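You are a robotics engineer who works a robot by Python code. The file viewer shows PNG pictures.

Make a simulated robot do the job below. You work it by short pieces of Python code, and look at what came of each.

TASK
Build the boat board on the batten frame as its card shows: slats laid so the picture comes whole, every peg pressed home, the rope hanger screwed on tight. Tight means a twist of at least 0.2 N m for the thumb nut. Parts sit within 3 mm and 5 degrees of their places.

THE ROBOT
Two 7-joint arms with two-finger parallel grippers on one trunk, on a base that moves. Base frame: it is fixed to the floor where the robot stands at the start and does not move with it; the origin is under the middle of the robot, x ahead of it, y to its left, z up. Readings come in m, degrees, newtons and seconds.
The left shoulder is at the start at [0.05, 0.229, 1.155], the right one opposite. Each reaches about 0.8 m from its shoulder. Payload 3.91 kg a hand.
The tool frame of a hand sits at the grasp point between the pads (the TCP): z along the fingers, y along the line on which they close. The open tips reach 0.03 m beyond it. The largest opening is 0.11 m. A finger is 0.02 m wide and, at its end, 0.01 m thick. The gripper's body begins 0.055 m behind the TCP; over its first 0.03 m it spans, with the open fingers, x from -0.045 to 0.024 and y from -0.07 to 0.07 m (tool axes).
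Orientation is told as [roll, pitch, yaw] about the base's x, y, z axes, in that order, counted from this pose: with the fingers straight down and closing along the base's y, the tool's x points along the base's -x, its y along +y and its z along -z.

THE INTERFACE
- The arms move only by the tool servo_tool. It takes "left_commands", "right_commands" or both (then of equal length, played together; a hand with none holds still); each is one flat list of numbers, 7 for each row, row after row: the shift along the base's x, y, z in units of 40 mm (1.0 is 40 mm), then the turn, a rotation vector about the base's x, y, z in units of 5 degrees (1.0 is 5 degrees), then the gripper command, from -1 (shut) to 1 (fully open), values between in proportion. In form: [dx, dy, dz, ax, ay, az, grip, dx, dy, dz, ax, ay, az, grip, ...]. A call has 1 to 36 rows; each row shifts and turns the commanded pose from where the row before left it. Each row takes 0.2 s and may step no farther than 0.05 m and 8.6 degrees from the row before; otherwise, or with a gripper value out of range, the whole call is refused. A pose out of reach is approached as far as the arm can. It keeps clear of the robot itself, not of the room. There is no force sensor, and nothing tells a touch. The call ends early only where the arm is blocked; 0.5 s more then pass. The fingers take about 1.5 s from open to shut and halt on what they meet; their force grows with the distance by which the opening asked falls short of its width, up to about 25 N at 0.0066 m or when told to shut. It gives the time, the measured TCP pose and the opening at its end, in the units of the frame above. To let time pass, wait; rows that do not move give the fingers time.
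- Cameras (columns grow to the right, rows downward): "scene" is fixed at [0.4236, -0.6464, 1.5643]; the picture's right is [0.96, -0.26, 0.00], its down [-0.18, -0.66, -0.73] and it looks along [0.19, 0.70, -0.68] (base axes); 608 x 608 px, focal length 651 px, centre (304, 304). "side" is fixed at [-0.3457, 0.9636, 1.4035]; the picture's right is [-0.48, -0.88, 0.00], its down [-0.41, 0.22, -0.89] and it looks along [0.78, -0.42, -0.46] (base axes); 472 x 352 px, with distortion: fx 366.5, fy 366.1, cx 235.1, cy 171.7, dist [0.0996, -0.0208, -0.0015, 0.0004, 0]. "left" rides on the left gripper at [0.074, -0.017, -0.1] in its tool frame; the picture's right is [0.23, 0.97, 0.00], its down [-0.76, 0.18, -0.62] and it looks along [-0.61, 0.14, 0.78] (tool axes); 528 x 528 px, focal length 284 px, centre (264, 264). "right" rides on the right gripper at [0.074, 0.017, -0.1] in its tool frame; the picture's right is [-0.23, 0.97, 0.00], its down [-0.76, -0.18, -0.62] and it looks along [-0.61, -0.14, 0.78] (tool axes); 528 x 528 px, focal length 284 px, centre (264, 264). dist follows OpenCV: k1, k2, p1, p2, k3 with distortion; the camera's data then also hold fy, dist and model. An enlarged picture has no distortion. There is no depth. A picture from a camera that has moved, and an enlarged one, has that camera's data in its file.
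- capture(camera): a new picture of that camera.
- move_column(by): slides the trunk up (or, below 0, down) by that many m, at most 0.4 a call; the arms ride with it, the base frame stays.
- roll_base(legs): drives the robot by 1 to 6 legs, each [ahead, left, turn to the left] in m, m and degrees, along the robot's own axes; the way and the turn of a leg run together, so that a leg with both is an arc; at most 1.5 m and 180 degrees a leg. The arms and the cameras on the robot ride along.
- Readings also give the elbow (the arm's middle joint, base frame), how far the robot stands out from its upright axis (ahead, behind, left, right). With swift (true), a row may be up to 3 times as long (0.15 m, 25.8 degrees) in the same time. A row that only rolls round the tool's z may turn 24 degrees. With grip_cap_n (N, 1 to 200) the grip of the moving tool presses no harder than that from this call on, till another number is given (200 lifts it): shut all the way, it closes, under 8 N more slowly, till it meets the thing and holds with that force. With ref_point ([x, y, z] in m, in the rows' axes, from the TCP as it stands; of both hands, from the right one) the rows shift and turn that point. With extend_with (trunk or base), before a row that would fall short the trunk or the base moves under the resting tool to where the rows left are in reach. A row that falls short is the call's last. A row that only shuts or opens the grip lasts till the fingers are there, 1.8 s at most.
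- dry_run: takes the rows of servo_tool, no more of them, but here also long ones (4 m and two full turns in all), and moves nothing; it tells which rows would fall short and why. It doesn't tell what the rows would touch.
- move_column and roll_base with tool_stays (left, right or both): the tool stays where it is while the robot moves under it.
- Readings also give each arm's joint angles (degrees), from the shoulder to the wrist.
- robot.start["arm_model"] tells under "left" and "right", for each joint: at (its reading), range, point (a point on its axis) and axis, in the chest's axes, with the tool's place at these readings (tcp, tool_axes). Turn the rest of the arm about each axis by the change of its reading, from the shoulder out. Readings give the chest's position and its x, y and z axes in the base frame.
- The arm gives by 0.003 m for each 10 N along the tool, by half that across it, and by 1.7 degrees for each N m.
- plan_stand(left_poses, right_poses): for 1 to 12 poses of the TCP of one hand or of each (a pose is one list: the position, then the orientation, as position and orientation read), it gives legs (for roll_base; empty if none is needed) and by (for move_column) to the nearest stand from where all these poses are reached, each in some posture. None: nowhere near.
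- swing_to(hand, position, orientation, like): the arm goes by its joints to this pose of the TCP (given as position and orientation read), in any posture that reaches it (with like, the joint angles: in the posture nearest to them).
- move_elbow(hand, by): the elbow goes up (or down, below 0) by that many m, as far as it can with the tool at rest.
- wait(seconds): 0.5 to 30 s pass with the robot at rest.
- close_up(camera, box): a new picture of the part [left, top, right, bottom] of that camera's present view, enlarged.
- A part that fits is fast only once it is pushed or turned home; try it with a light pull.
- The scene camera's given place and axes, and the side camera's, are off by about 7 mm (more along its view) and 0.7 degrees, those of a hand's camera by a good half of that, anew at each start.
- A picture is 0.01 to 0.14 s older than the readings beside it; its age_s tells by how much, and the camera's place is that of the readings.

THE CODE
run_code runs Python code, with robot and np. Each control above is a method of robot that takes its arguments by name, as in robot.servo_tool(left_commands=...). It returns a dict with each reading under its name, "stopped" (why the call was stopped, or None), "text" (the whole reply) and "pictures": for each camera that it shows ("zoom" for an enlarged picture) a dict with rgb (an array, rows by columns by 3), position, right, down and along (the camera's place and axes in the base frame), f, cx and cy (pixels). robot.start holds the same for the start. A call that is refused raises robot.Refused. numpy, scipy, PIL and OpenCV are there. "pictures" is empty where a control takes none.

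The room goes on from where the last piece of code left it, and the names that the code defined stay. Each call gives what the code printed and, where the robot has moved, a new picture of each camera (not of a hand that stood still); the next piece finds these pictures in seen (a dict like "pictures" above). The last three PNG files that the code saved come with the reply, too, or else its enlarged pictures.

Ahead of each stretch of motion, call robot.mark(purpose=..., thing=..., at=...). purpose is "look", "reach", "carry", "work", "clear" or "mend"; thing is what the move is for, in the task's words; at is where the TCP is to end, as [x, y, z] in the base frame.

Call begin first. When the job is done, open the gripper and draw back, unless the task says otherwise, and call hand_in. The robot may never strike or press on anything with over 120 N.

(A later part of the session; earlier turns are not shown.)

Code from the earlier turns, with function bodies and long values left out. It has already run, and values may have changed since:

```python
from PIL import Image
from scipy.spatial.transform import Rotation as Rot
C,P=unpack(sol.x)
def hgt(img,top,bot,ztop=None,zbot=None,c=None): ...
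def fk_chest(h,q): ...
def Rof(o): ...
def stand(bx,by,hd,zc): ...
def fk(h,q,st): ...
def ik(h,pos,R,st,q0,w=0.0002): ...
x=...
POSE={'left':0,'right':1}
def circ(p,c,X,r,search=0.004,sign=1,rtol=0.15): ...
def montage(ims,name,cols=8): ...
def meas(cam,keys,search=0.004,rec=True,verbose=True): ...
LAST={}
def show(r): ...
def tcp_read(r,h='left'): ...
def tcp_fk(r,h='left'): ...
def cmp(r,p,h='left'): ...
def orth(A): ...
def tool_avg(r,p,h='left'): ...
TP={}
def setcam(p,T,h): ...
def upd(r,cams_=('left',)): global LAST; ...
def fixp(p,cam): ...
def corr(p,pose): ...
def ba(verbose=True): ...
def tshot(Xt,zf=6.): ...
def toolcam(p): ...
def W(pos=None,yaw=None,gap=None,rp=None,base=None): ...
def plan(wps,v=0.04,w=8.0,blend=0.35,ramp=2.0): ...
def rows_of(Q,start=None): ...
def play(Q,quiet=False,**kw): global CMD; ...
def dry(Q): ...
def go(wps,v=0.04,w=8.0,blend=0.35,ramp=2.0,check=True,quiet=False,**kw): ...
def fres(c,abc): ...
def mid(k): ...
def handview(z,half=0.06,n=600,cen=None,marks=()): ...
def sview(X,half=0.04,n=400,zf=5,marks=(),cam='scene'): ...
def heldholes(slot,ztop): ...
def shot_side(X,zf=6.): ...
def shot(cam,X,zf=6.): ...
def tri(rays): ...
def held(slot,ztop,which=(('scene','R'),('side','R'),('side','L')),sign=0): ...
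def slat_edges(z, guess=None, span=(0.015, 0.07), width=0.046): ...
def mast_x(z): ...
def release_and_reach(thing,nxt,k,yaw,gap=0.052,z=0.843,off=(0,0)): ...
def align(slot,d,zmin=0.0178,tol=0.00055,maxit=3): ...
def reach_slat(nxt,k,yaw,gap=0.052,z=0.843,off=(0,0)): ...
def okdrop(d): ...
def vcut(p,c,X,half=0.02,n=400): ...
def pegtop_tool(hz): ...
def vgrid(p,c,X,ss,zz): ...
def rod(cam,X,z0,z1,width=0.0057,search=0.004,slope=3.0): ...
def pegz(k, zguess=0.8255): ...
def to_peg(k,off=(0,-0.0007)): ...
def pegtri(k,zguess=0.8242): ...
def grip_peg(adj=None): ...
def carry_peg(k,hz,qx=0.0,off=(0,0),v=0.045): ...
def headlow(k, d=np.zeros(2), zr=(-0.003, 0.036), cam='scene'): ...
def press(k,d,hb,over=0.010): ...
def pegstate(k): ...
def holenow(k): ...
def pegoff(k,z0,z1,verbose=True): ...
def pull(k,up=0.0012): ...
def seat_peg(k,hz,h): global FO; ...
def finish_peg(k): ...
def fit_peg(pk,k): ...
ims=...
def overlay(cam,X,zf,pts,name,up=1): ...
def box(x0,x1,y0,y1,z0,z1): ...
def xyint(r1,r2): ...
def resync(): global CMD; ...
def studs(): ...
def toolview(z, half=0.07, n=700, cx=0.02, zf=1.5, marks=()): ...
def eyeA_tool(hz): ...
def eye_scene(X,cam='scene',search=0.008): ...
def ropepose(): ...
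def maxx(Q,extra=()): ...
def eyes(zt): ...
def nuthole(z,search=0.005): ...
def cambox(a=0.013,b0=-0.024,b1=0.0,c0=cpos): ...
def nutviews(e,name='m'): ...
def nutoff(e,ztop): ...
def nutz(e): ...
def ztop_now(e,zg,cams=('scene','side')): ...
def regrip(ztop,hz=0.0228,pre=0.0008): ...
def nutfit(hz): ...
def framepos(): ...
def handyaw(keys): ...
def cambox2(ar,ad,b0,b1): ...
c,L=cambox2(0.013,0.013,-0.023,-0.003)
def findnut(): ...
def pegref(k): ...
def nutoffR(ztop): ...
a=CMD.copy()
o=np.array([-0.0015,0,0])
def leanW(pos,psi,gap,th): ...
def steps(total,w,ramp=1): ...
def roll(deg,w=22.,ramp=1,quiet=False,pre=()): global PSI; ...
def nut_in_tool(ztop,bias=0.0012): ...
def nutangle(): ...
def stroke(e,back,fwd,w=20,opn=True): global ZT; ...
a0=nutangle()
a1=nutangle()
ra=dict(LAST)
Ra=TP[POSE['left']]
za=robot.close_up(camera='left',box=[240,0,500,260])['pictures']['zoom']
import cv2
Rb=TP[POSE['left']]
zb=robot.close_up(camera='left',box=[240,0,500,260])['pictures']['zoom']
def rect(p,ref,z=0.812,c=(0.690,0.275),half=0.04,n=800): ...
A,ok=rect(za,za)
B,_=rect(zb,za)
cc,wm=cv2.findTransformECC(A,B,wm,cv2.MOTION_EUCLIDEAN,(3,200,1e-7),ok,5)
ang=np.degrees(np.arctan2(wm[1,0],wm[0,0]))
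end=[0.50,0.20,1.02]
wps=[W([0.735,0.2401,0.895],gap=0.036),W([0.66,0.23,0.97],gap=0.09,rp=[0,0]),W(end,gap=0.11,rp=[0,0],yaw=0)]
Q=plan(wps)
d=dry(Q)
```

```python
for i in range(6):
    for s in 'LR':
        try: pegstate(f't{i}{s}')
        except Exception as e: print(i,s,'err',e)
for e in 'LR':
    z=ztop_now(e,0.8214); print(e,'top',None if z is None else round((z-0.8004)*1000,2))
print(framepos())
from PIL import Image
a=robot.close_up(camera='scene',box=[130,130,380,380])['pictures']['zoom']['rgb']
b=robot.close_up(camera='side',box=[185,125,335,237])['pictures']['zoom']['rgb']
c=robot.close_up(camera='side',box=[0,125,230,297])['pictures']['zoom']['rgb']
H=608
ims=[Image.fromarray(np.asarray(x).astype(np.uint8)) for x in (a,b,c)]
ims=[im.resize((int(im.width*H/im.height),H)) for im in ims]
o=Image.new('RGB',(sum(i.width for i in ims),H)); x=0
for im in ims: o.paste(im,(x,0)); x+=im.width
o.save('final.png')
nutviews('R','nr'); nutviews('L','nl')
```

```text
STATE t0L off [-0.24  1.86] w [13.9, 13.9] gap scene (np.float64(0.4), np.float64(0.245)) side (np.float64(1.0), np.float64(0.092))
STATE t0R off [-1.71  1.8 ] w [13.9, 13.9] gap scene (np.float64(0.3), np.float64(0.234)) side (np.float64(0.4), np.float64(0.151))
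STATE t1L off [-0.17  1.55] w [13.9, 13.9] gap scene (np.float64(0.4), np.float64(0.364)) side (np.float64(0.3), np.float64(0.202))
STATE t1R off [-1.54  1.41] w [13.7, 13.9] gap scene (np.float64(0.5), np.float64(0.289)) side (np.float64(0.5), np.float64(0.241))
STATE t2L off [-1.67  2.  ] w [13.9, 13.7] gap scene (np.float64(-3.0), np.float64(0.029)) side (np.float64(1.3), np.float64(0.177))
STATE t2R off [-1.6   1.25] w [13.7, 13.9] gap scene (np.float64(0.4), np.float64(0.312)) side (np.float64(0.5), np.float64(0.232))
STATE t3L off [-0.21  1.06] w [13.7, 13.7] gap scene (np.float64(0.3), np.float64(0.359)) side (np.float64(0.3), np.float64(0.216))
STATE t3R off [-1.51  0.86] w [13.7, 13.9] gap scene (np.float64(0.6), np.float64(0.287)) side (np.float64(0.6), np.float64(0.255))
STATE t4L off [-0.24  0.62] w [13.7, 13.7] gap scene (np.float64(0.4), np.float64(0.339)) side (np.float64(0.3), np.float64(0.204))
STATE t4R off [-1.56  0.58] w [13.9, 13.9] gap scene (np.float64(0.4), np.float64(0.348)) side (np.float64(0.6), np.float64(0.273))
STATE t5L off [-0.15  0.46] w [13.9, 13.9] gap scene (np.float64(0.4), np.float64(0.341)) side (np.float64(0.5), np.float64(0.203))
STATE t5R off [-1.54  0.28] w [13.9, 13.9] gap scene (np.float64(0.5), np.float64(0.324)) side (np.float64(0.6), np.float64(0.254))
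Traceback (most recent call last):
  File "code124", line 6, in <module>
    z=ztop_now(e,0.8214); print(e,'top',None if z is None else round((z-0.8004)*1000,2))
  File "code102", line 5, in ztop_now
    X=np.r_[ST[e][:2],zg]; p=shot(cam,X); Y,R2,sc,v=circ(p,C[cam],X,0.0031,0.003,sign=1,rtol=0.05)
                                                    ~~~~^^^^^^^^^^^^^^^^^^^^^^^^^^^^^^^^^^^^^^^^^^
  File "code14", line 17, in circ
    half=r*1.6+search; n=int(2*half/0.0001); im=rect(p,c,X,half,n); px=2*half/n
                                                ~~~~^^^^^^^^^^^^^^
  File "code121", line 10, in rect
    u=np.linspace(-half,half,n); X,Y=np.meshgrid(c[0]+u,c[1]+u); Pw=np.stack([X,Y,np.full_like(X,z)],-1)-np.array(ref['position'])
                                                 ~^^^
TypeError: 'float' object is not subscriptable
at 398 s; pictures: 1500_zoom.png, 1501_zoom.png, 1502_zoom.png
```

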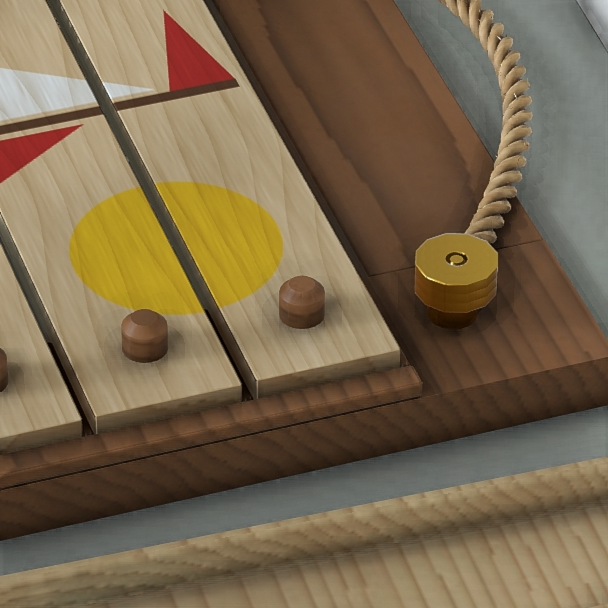

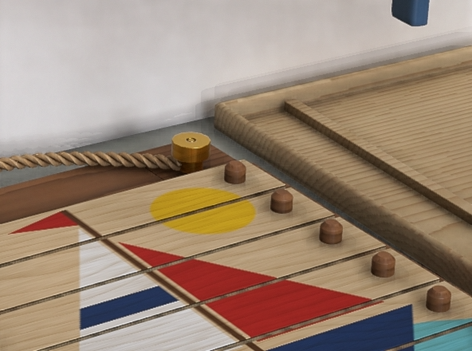

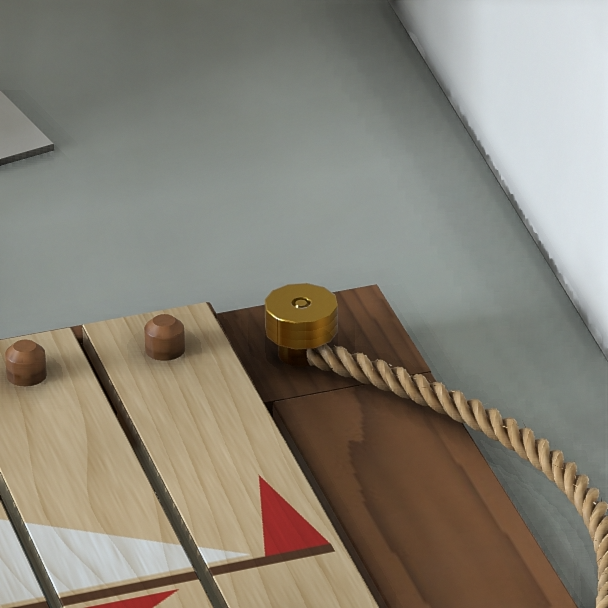

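```python
from PIL import Image
def row(xs,name,H=600):
    ims=[Image.fromarray(np.asarray(x).astype(np.uint8)) for x in xs]
    ims=[im.resize((int(im.width*H/im.height),H)) for im in ims]
    o=Image.new('RGB',(sum(i.width for i in ims),H)); x=0
    for im in ims: o.paste(im,(x,0)); x+=im.width
    o.save(name)
cu=lambda c,b: robot.close_up(camera=c,box=b)['pictures']['zoom']['rgb']
row([cu('scene',[130,130,380,380]),cu('side',[0,125,230,297])],'final.png')
row([cu('side',[195,155,275,215]),cu('left',[428,160,528,260])],'pegL.png')
row([cu('side',[185,125,335,237])],'sideall.png')
```

```text
at 398 s; pictures: final.png, pegL.png, sideall.png
```

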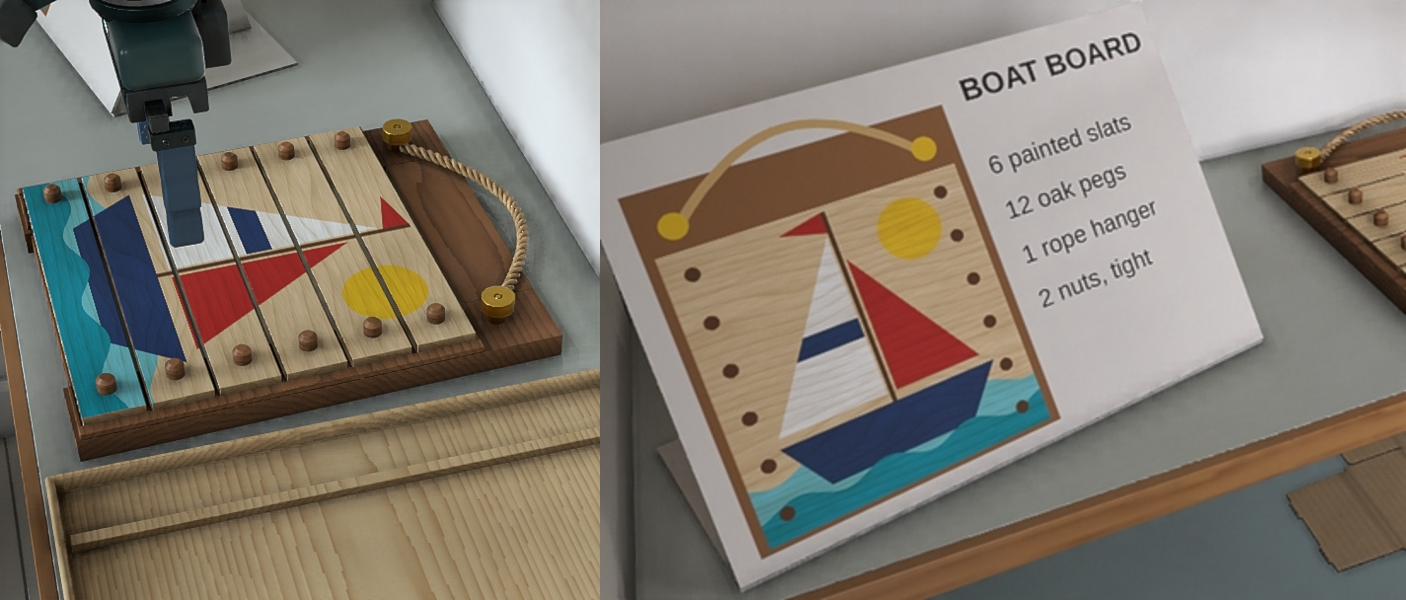

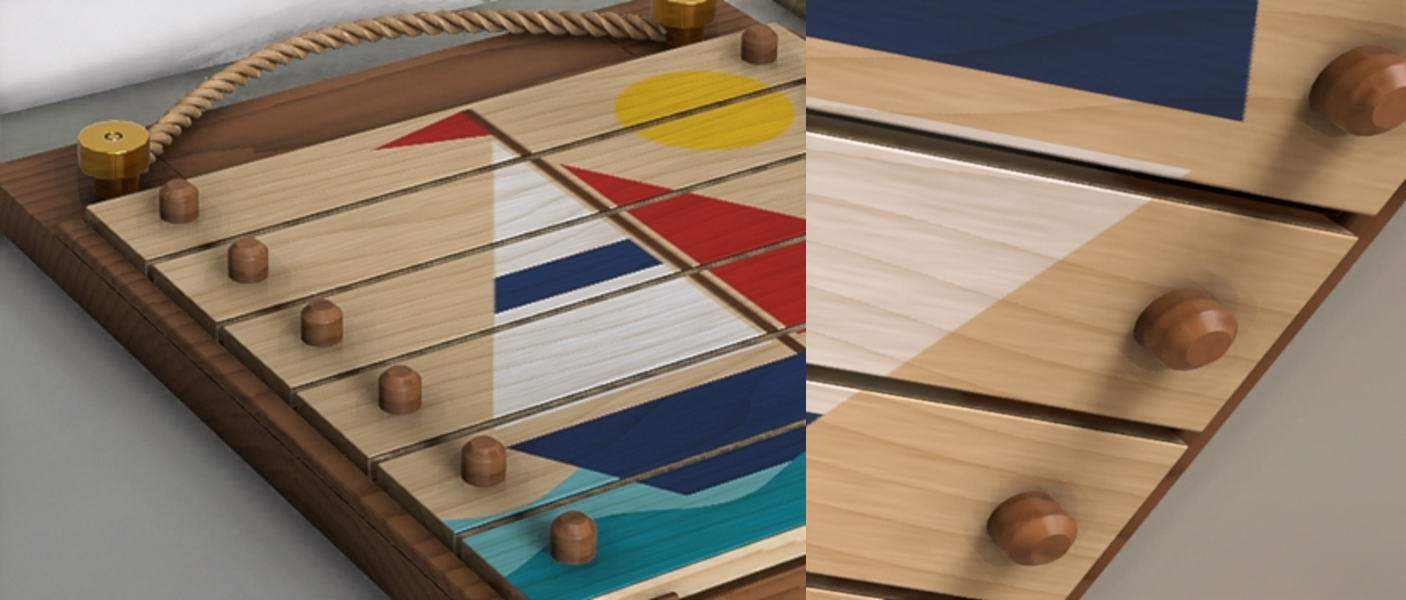

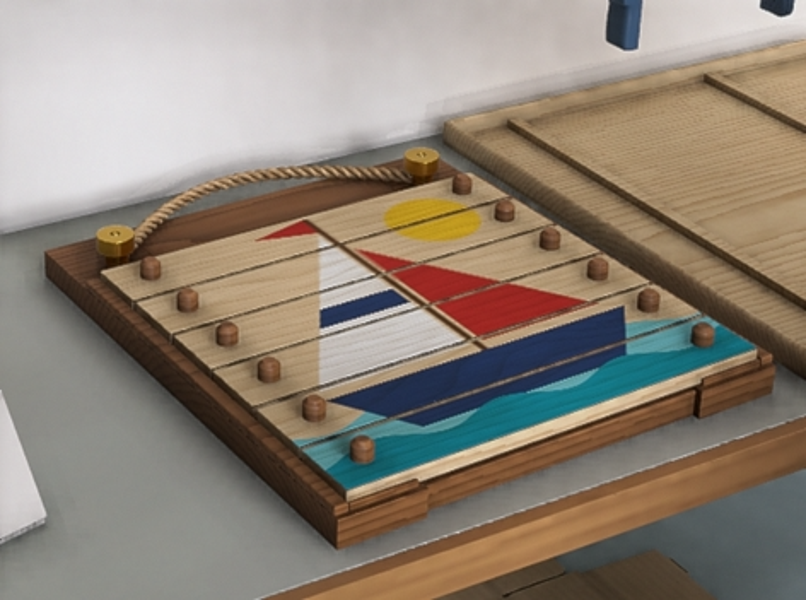

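Request:
hand_in()

```text
Handed in.
```

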